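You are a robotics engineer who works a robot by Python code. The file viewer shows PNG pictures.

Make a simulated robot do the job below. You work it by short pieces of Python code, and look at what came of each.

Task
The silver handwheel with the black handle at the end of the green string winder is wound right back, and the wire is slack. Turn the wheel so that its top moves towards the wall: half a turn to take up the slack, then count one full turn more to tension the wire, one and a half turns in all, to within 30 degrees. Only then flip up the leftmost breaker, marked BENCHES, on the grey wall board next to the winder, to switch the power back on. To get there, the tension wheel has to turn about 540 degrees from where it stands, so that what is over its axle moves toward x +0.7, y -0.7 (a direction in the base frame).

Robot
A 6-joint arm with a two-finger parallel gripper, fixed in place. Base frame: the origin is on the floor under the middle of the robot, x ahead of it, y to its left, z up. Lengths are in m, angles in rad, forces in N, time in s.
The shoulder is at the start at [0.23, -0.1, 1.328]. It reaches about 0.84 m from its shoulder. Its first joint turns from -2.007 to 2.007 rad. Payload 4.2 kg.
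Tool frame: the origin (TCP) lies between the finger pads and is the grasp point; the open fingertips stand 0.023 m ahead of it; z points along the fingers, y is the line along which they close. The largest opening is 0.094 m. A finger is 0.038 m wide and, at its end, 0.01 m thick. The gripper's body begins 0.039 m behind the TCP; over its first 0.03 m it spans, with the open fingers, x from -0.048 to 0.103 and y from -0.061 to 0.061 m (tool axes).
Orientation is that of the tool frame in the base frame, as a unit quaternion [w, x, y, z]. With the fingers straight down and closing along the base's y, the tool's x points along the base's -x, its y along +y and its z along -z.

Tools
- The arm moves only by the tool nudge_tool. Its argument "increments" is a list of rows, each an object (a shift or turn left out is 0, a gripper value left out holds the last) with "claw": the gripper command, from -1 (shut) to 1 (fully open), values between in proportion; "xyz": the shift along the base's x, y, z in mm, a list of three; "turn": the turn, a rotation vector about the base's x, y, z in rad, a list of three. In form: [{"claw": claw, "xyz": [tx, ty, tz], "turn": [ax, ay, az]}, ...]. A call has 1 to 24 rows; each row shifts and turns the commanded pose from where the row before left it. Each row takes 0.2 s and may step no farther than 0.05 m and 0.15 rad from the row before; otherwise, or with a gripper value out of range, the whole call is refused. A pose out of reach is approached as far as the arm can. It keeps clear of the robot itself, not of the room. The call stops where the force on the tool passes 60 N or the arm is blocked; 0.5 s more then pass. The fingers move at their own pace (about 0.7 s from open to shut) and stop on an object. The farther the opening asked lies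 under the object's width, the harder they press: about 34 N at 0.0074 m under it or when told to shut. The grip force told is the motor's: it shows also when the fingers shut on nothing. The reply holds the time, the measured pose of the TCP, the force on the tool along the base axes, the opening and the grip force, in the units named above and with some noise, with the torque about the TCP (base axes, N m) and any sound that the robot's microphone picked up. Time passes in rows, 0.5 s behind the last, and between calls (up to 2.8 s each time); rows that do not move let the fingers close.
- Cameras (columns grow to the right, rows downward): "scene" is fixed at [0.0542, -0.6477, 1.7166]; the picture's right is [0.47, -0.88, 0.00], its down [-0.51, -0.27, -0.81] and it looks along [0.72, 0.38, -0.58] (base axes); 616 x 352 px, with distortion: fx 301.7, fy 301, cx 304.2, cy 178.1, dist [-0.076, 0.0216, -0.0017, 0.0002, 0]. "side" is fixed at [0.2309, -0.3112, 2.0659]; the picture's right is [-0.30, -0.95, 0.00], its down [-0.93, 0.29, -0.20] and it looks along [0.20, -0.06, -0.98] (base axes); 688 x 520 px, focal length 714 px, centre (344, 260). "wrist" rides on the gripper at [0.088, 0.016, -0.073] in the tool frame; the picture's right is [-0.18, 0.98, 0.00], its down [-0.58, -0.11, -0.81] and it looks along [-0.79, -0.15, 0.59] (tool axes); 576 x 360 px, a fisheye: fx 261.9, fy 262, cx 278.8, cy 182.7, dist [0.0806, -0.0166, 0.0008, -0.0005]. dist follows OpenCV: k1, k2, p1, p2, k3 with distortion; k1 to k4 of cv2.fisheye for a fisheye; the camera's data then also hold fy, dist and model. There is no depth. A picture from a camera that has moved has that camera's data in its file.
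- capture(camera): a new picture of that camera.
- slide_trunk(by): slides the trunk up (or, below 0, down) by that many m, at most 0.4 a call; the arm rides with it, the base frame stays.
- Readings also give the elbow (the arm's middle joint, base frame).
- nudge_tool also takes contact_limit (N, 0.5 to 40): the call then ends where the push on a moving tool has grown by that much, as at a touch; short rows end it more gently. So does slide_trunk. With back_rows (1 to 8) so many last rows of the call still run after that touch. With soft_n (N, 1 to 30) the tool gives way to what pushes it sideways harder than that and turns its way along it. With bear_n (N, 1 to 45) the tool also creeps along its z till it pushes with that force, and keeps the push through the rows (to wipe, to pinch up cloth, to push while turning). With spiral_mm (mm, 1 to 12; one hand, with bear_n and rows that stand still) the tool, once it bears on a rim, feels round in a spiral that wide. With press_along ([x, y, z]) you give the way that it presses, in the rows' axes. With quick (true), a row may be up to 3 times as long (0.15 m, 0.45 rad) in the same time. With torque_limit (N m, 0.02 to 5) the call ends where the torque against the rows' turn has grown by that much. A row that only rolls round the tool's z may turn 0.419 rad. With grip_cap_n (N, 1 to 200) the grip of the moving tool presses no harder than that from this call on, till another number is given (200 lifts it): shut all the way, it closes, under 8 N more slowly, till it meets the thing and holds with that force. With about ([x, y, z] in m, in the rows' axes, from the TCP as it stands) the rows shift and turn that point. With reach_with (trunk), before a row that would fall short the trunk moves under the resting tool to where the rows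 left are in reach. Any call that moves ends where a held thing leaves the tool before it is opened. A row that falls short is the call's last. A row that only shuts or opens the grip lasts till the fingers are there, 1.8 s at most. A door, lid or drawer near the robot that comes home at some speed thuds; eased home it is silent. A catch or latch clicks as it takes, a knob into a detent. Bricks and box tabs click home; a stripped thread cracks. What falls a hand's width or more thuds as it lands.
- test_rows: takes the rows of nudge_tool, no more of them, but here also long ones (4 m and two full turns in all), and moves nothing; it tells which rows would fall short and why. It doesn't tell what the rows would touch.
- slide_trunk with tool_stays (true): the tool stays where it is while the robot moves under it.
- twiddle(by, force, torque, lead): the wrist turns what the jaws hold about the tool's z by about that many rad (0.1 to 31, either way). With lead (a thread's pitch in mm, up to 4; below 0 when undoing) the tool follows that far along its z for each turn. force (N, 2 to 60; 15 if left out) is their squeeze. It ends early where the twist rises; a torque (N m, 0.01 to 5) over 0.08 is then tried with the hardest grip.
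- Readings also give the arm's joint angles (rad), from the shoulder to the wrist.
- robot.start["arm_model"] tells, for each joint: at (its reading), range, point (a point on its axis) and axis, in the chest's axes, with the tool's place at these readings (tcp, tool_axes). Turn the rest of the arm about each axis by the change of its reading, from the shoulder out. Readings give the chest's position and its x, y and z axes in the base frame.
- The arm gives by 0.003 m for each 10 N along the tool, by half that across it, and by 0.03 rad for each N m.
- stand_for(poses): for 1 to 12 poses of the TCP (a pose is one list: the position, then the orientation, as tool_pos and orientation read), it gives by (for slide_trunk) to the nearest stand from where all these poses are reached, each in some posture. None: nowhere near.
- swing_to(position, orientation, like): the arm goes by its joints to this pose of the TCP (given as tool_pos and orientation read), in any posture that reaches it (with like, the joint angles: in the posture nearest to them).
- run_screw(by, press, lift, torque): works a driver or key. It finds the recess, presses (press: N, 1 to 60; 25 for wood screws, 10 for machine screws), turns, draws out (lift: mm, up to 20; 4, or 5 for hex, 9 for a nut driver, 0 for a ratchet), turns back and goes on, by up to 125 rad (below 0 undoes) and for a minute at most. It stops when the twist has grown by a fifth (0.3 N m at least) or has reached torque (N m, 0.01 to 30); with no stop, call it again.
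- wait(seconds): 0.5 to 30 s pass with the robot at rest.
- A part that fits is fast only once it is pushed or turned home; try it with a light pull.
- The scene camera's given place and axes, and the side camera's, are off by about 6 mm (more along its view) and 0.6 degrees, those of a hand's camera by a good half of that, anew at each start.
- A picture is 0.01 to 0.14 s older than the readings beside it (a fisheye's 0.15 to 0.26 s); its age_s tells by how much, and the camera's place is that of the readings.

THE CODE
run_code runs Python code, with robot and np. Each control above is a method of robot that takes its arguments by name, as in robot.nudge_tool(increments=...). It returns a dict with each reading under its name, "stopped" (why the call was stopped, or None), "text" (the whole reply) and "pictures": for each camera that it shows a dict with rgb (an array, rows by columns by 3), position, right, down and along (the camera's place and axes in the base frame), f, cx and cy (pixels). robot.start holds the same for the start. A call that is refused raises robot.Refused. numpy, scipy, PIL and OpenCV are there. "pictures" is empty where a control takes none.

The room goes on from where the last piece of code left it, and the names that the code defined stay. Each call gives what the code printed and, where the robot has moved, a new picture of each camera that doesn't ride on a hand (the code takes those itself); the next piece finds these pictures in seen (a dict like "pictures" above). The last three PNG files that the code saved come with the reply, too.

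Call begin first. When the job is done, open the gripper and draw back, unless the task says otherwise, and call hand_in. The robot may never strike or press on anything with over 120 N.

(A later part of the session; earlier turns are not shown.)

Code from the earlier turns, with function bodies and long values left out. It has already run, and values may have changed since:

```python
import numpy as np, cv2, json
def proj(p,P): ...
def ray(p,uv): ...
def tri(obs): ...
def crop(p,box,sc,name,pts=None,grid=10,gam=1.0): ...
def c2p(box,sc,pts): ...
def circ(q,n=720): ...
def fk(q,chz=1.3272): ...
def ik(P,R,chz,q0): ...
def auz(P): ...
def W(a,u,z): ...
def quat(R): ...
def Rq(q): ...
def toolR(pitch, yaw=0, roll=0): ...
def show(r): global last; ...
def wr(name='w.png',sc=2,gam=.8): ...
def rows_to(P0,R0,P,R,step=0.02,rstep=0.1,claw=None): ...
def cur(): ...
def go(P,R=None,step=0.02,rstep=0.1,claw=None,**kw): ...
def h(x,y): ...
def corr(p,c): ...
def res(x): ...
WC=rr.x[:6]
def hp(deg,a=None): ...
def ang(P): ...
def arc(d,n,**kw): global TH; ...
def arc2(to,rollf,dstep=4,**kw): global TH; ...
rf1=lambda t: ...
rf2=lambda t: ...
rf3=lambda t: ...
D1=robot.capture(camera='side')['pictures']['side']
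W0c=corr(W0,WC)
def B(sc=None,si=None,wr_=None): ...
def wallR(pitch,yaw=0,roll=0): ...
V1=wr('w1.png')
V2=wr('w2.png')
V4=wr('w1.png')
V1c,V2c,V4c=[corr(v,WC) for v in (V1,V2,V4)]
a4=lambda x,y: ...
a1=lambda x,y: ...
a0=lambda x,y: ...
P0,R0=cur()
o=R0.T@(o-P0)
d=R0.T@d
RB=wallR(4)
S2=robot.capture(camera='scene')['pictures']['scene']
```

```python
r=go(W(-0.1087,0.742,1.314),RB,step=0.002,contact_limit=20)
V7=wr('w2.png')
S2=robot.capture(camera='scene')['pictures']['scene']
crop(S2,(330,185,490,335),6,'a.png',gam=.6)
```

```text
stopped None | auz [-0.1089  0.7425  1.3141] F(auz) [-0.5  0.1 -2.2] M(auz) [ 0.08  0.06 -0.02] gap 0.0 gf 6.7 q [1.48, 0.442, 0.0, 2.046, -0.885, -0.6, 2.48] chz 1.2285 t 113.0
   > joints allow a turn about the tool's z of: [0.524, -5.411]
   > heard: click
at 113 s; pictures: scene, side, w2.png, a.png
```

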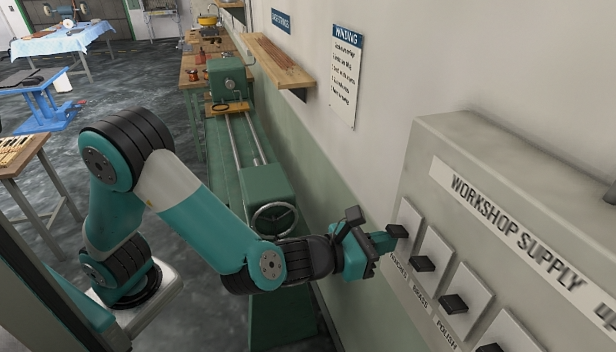

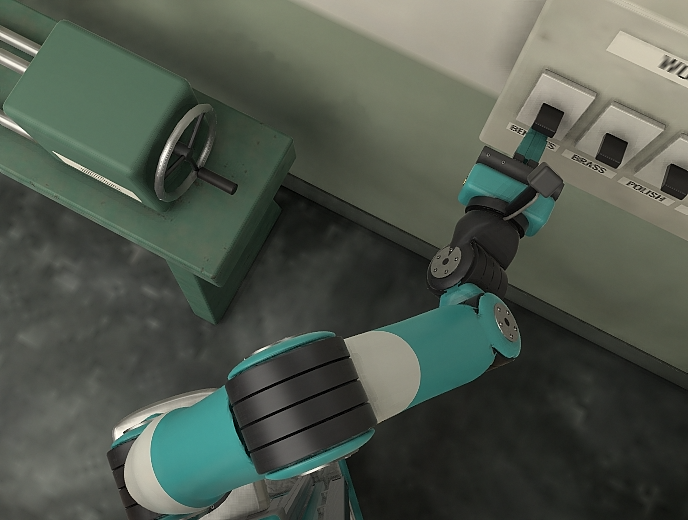

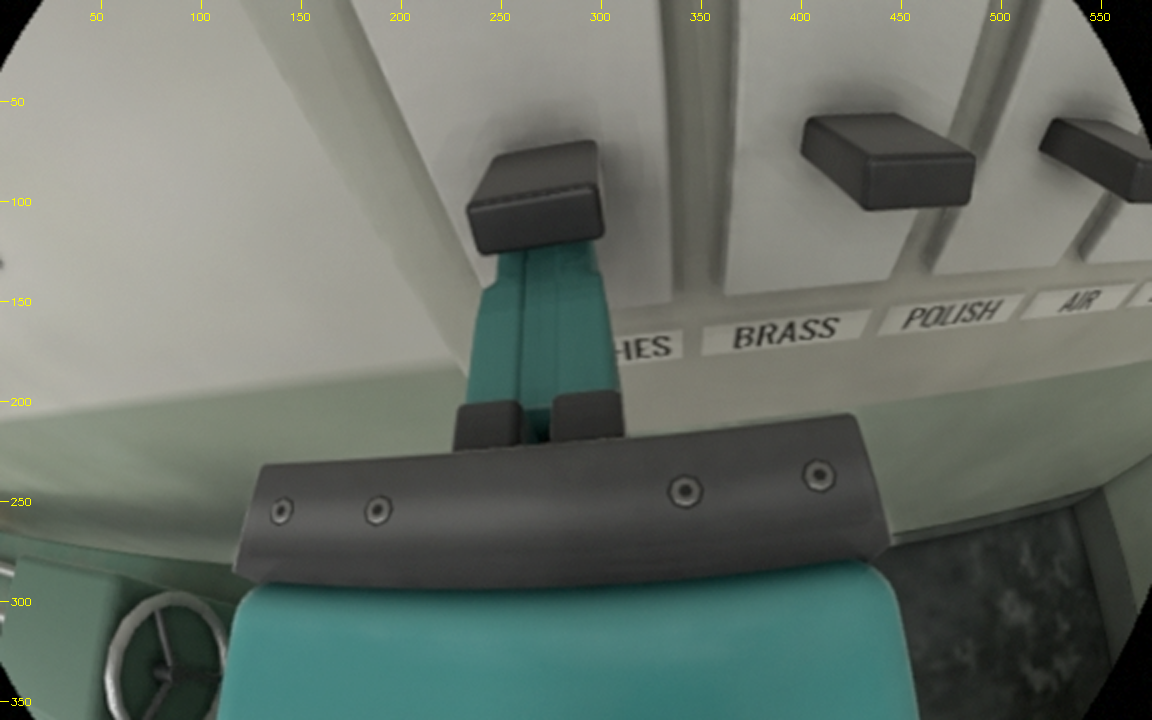

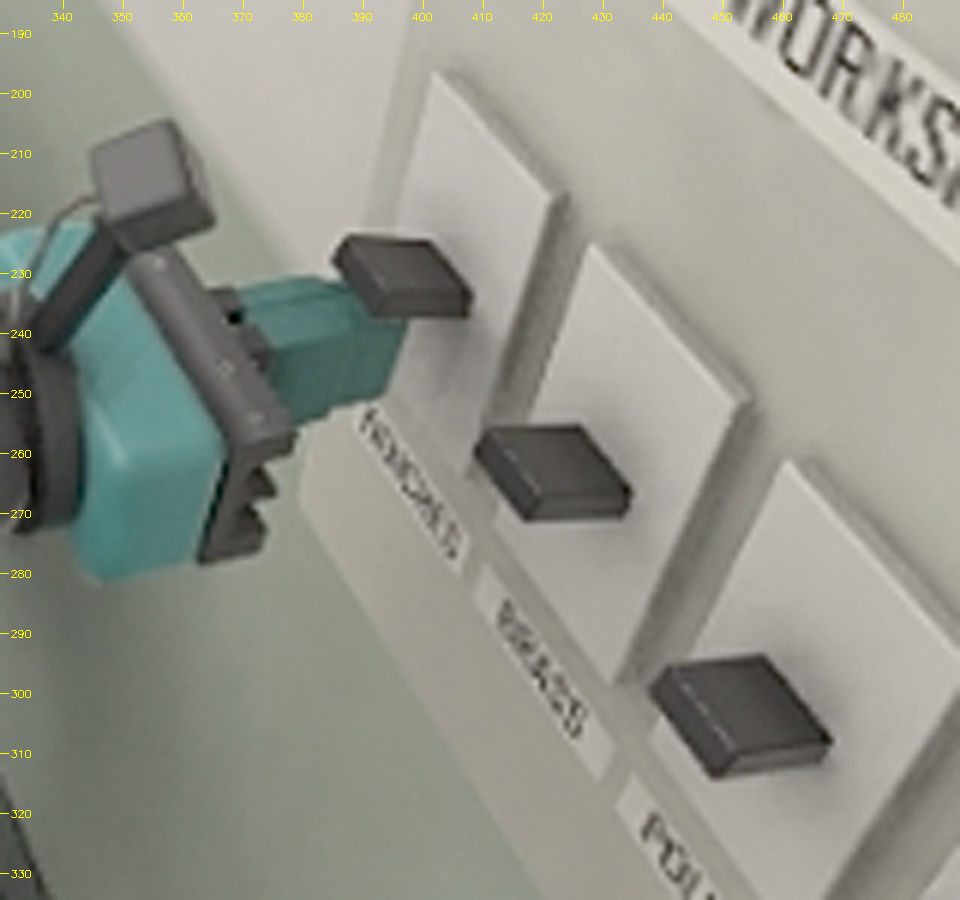

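```python
go(W(-0.1087,0.738,1.300),RB,step=0.005)
go(W(-0.1087,0.67,1.305),wallR(8),step=0.015)
go(W(-0.11,0.64,1.38),wallR(15),step=0.02,claw=1)
show(robot.wait(seconds=5))
V8=wr('w2.png')
S3=robot.capture(camera='scene')['pictures']['scene']
crop(S3,(230,180,520,352),4,'a.png',gam=.6)
D3=robot.capture(camera='side')['pictures']['side']
crop(D3,(130,80,260,230),7,'b.png',gam=.7)
print('wheel crop change',np.abs(D3['rgb'][100:205,150:225].astype(float)-D1['rgb'][100:205,150:225]).mean())
```

```text
stopped None | auz [-0.1076  0.7371  1.3004] F(auz) [-0.1 -0.6  0.3] M(auz) [-0.02 -0.01 -0.02] gap 0.0 gf 6.4 q [1.492, 0.471, 0.0, 2.072, -0.929, -0.627, 2.417] chz 1.2285 t 114.1
   > joints allow a turn about the tool's z of: [0.524, -5.411]
stopped None | auz [-0.1071  0.6707  1.3039] F(auz) [ 1.6  0.4 -0.1] M(auz) [-0.01  0.01 -0.01] gap 0.0 gf 6.7 q [1.634, 0.344, 0.0, 2.264, -1.021, -0.518, 2.306] chz 1.2285 t 115.5
   > joints allow a turn about the tool's z of: [0.698, -5.236]
stopped None | auz [-0.1118  0.6423  1.3796] F(auz) [-0.3 -0.3  0. ] M(auz) [-0.03 -0.03  0.01] gap 0.0941 gf 0.1 q [1.681, 0.077, 0.0, 2.164, -0.874, -0.168, 2.63] chz 1.2285 t 116.9
   > joints allow a turn about the tool's z of: [0.349, -5.585]
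stopped None | auz [-0.1116  0.6423  1.3796] F(auz) [-1.3 -0.5 -0.2] M(auz) [ 0.05 -0.02  0.01] gap 0.0941 gf 0.0 q [1.681, 0.077, 0.0, 2.164, -0.874, -0.168, 2.63] chz 1.2285 t 121.9
   > mean force: [0.06, 0.06, -0.01]
wheel crop change 1.3997037037037037
at 122 s; pictures: scene, side, w2.png, a.png, b.png
```

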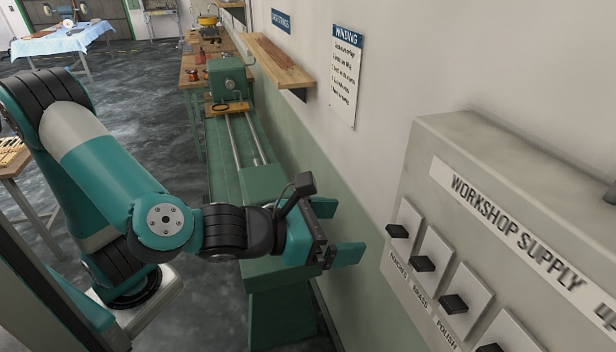

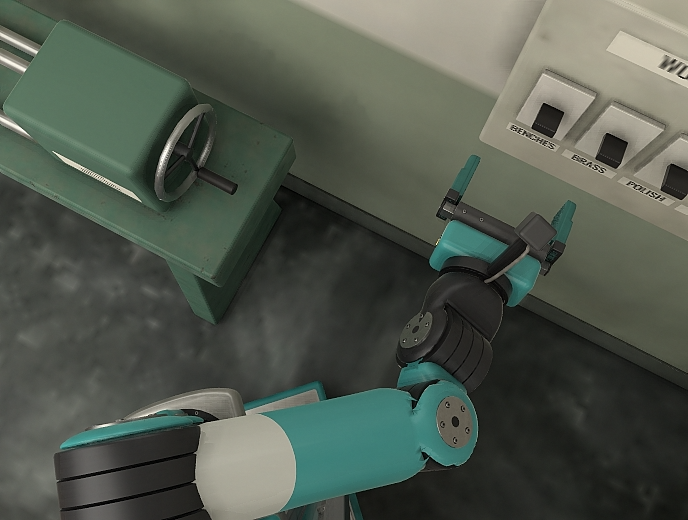

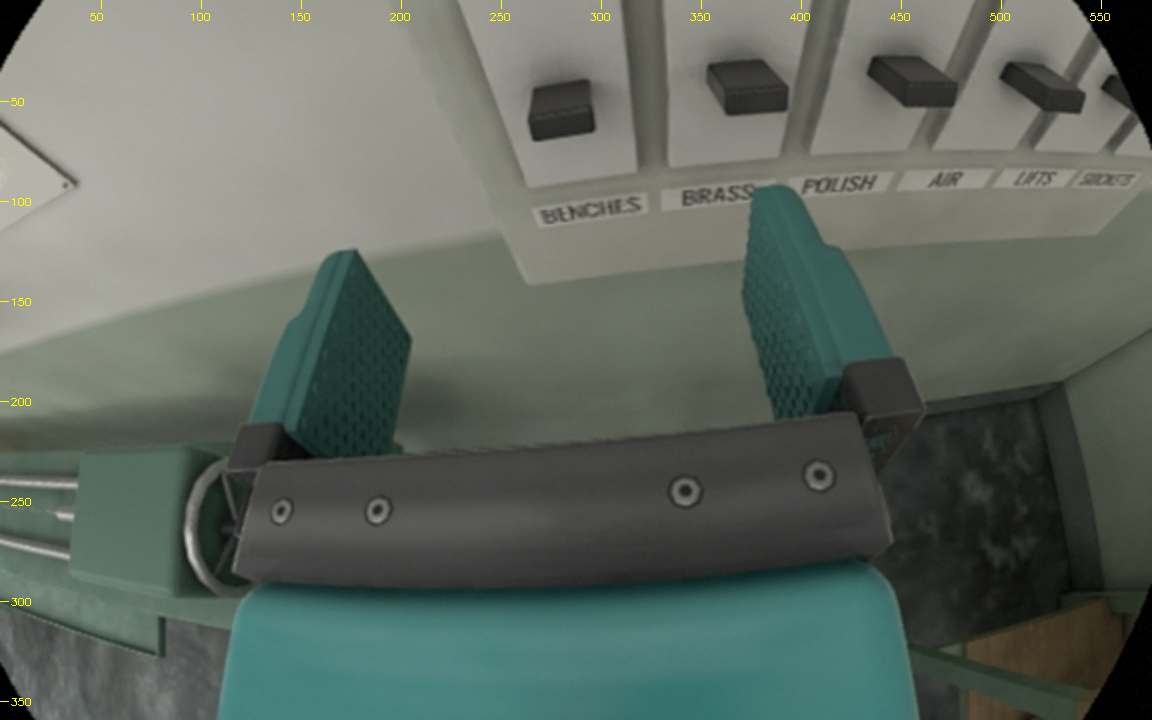

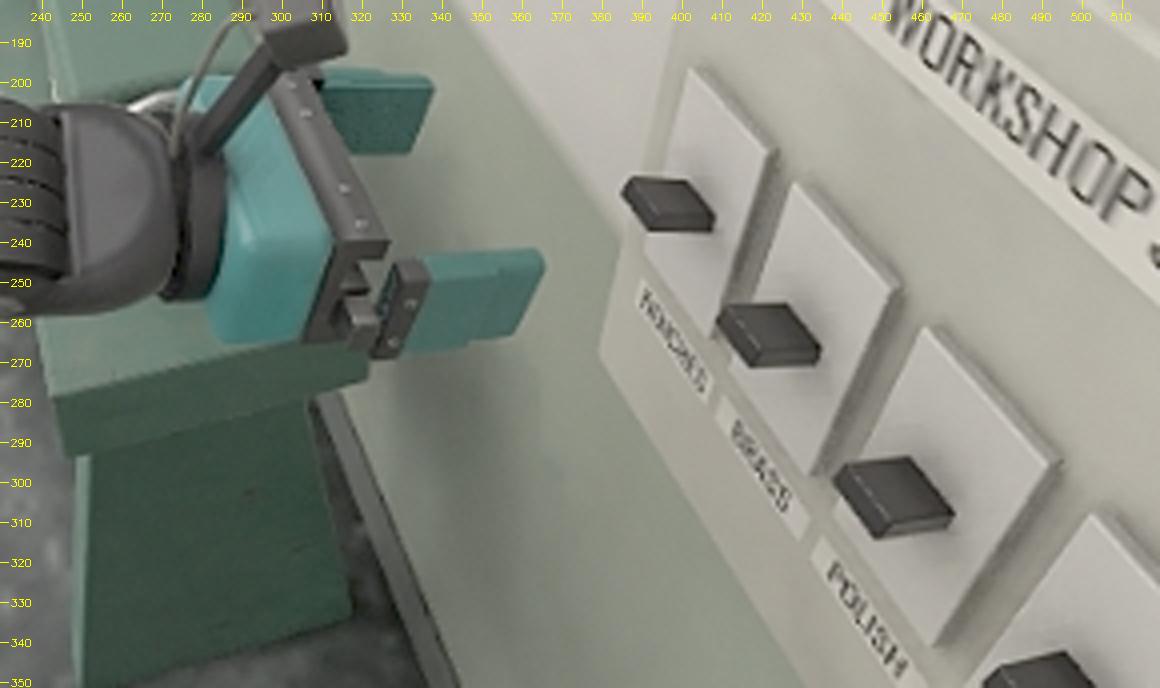

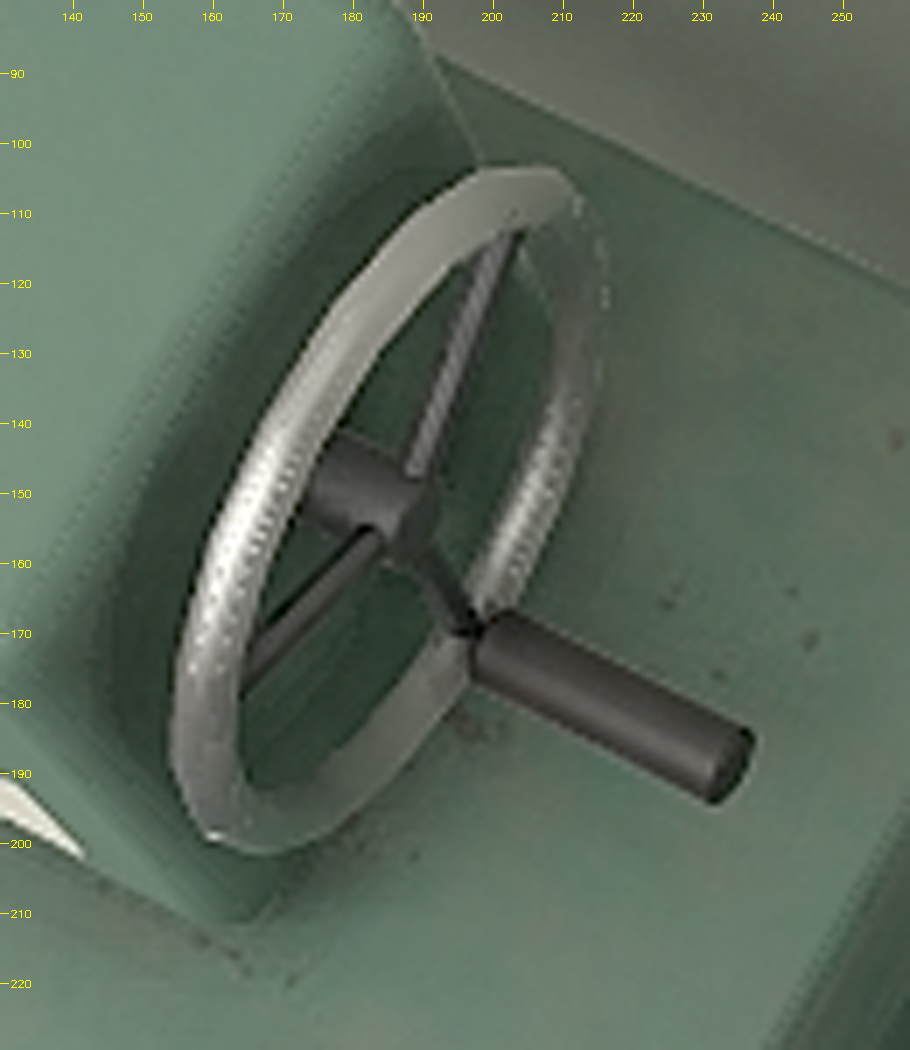

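```python
q0=np.array(last['joint angles']);chz=last['chest position'][2]
Pe=W(0.04,0.56,1.38);Re=wallR(45,-40)
qe,e=ik(Pe,Re,chz,q0);print(qe.round(2),e)
mx=0
for t in np.linspace(0,1,7):
    p,r_,pts=fk(q0+(qe-q0)*t,chz);tip=p+r_@np.array([0,0,.023]);mx=max(mx,auz(tip)[1])
    print(auz(tip).round(2),auz(pts[3]).round(2))
if e<1e-3 and mx<0.68:
    show(robot.swing_to(position=list(map(float,Pe)),orientation=quat(Re),like=list(map(float,qe))))
```

```text
[ 1.57 -0.11  0.    2.1  -1.11  0.67  2.6 ] 3.1203372543853084e-10
[-0.11  0.66  1.38] [-0.12  0.4   1.46]
[-0.08  0.66  1.37] [-0.11  0.4   1.47]
[-0.05  0.65  1.37] [-0.1   0.4   1.48]
[-0.02  0.64  1.37] [-0.09  0.4   1.49]
[0.01 0.62 1.37] [-0.09  0.4   1.5 ]
[0.03 0.6  1.37] [-0.08  0.4   1.51]
[0.05 0.57 1.36] [-0.07  0.39  1.52]
stopped None | auz [0.0401 0.5604 1.3797] F(auz) [-0.5  0.2  0. ] M(auz) [ 0.04  0.01 -0.05] gap 0.0941 gf 0.0 q [1.564, -0.113, 0.0, 2.094, -1.114, 0.672, 2.608] chz 1.2285 t 123.6
at 124 s; pictures: scene, side
```

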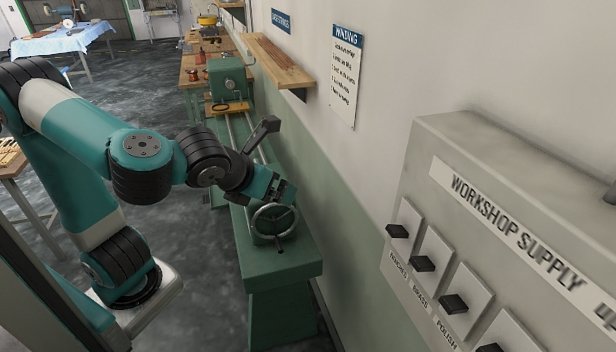

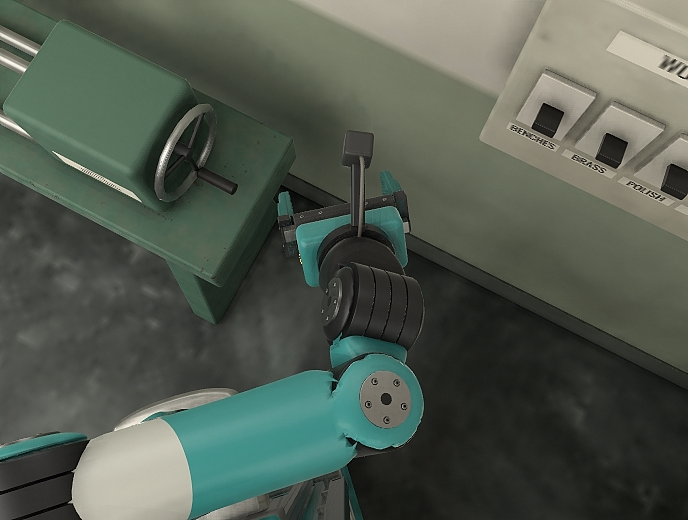

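Request:
hand_in()

```text
Handed in.
```

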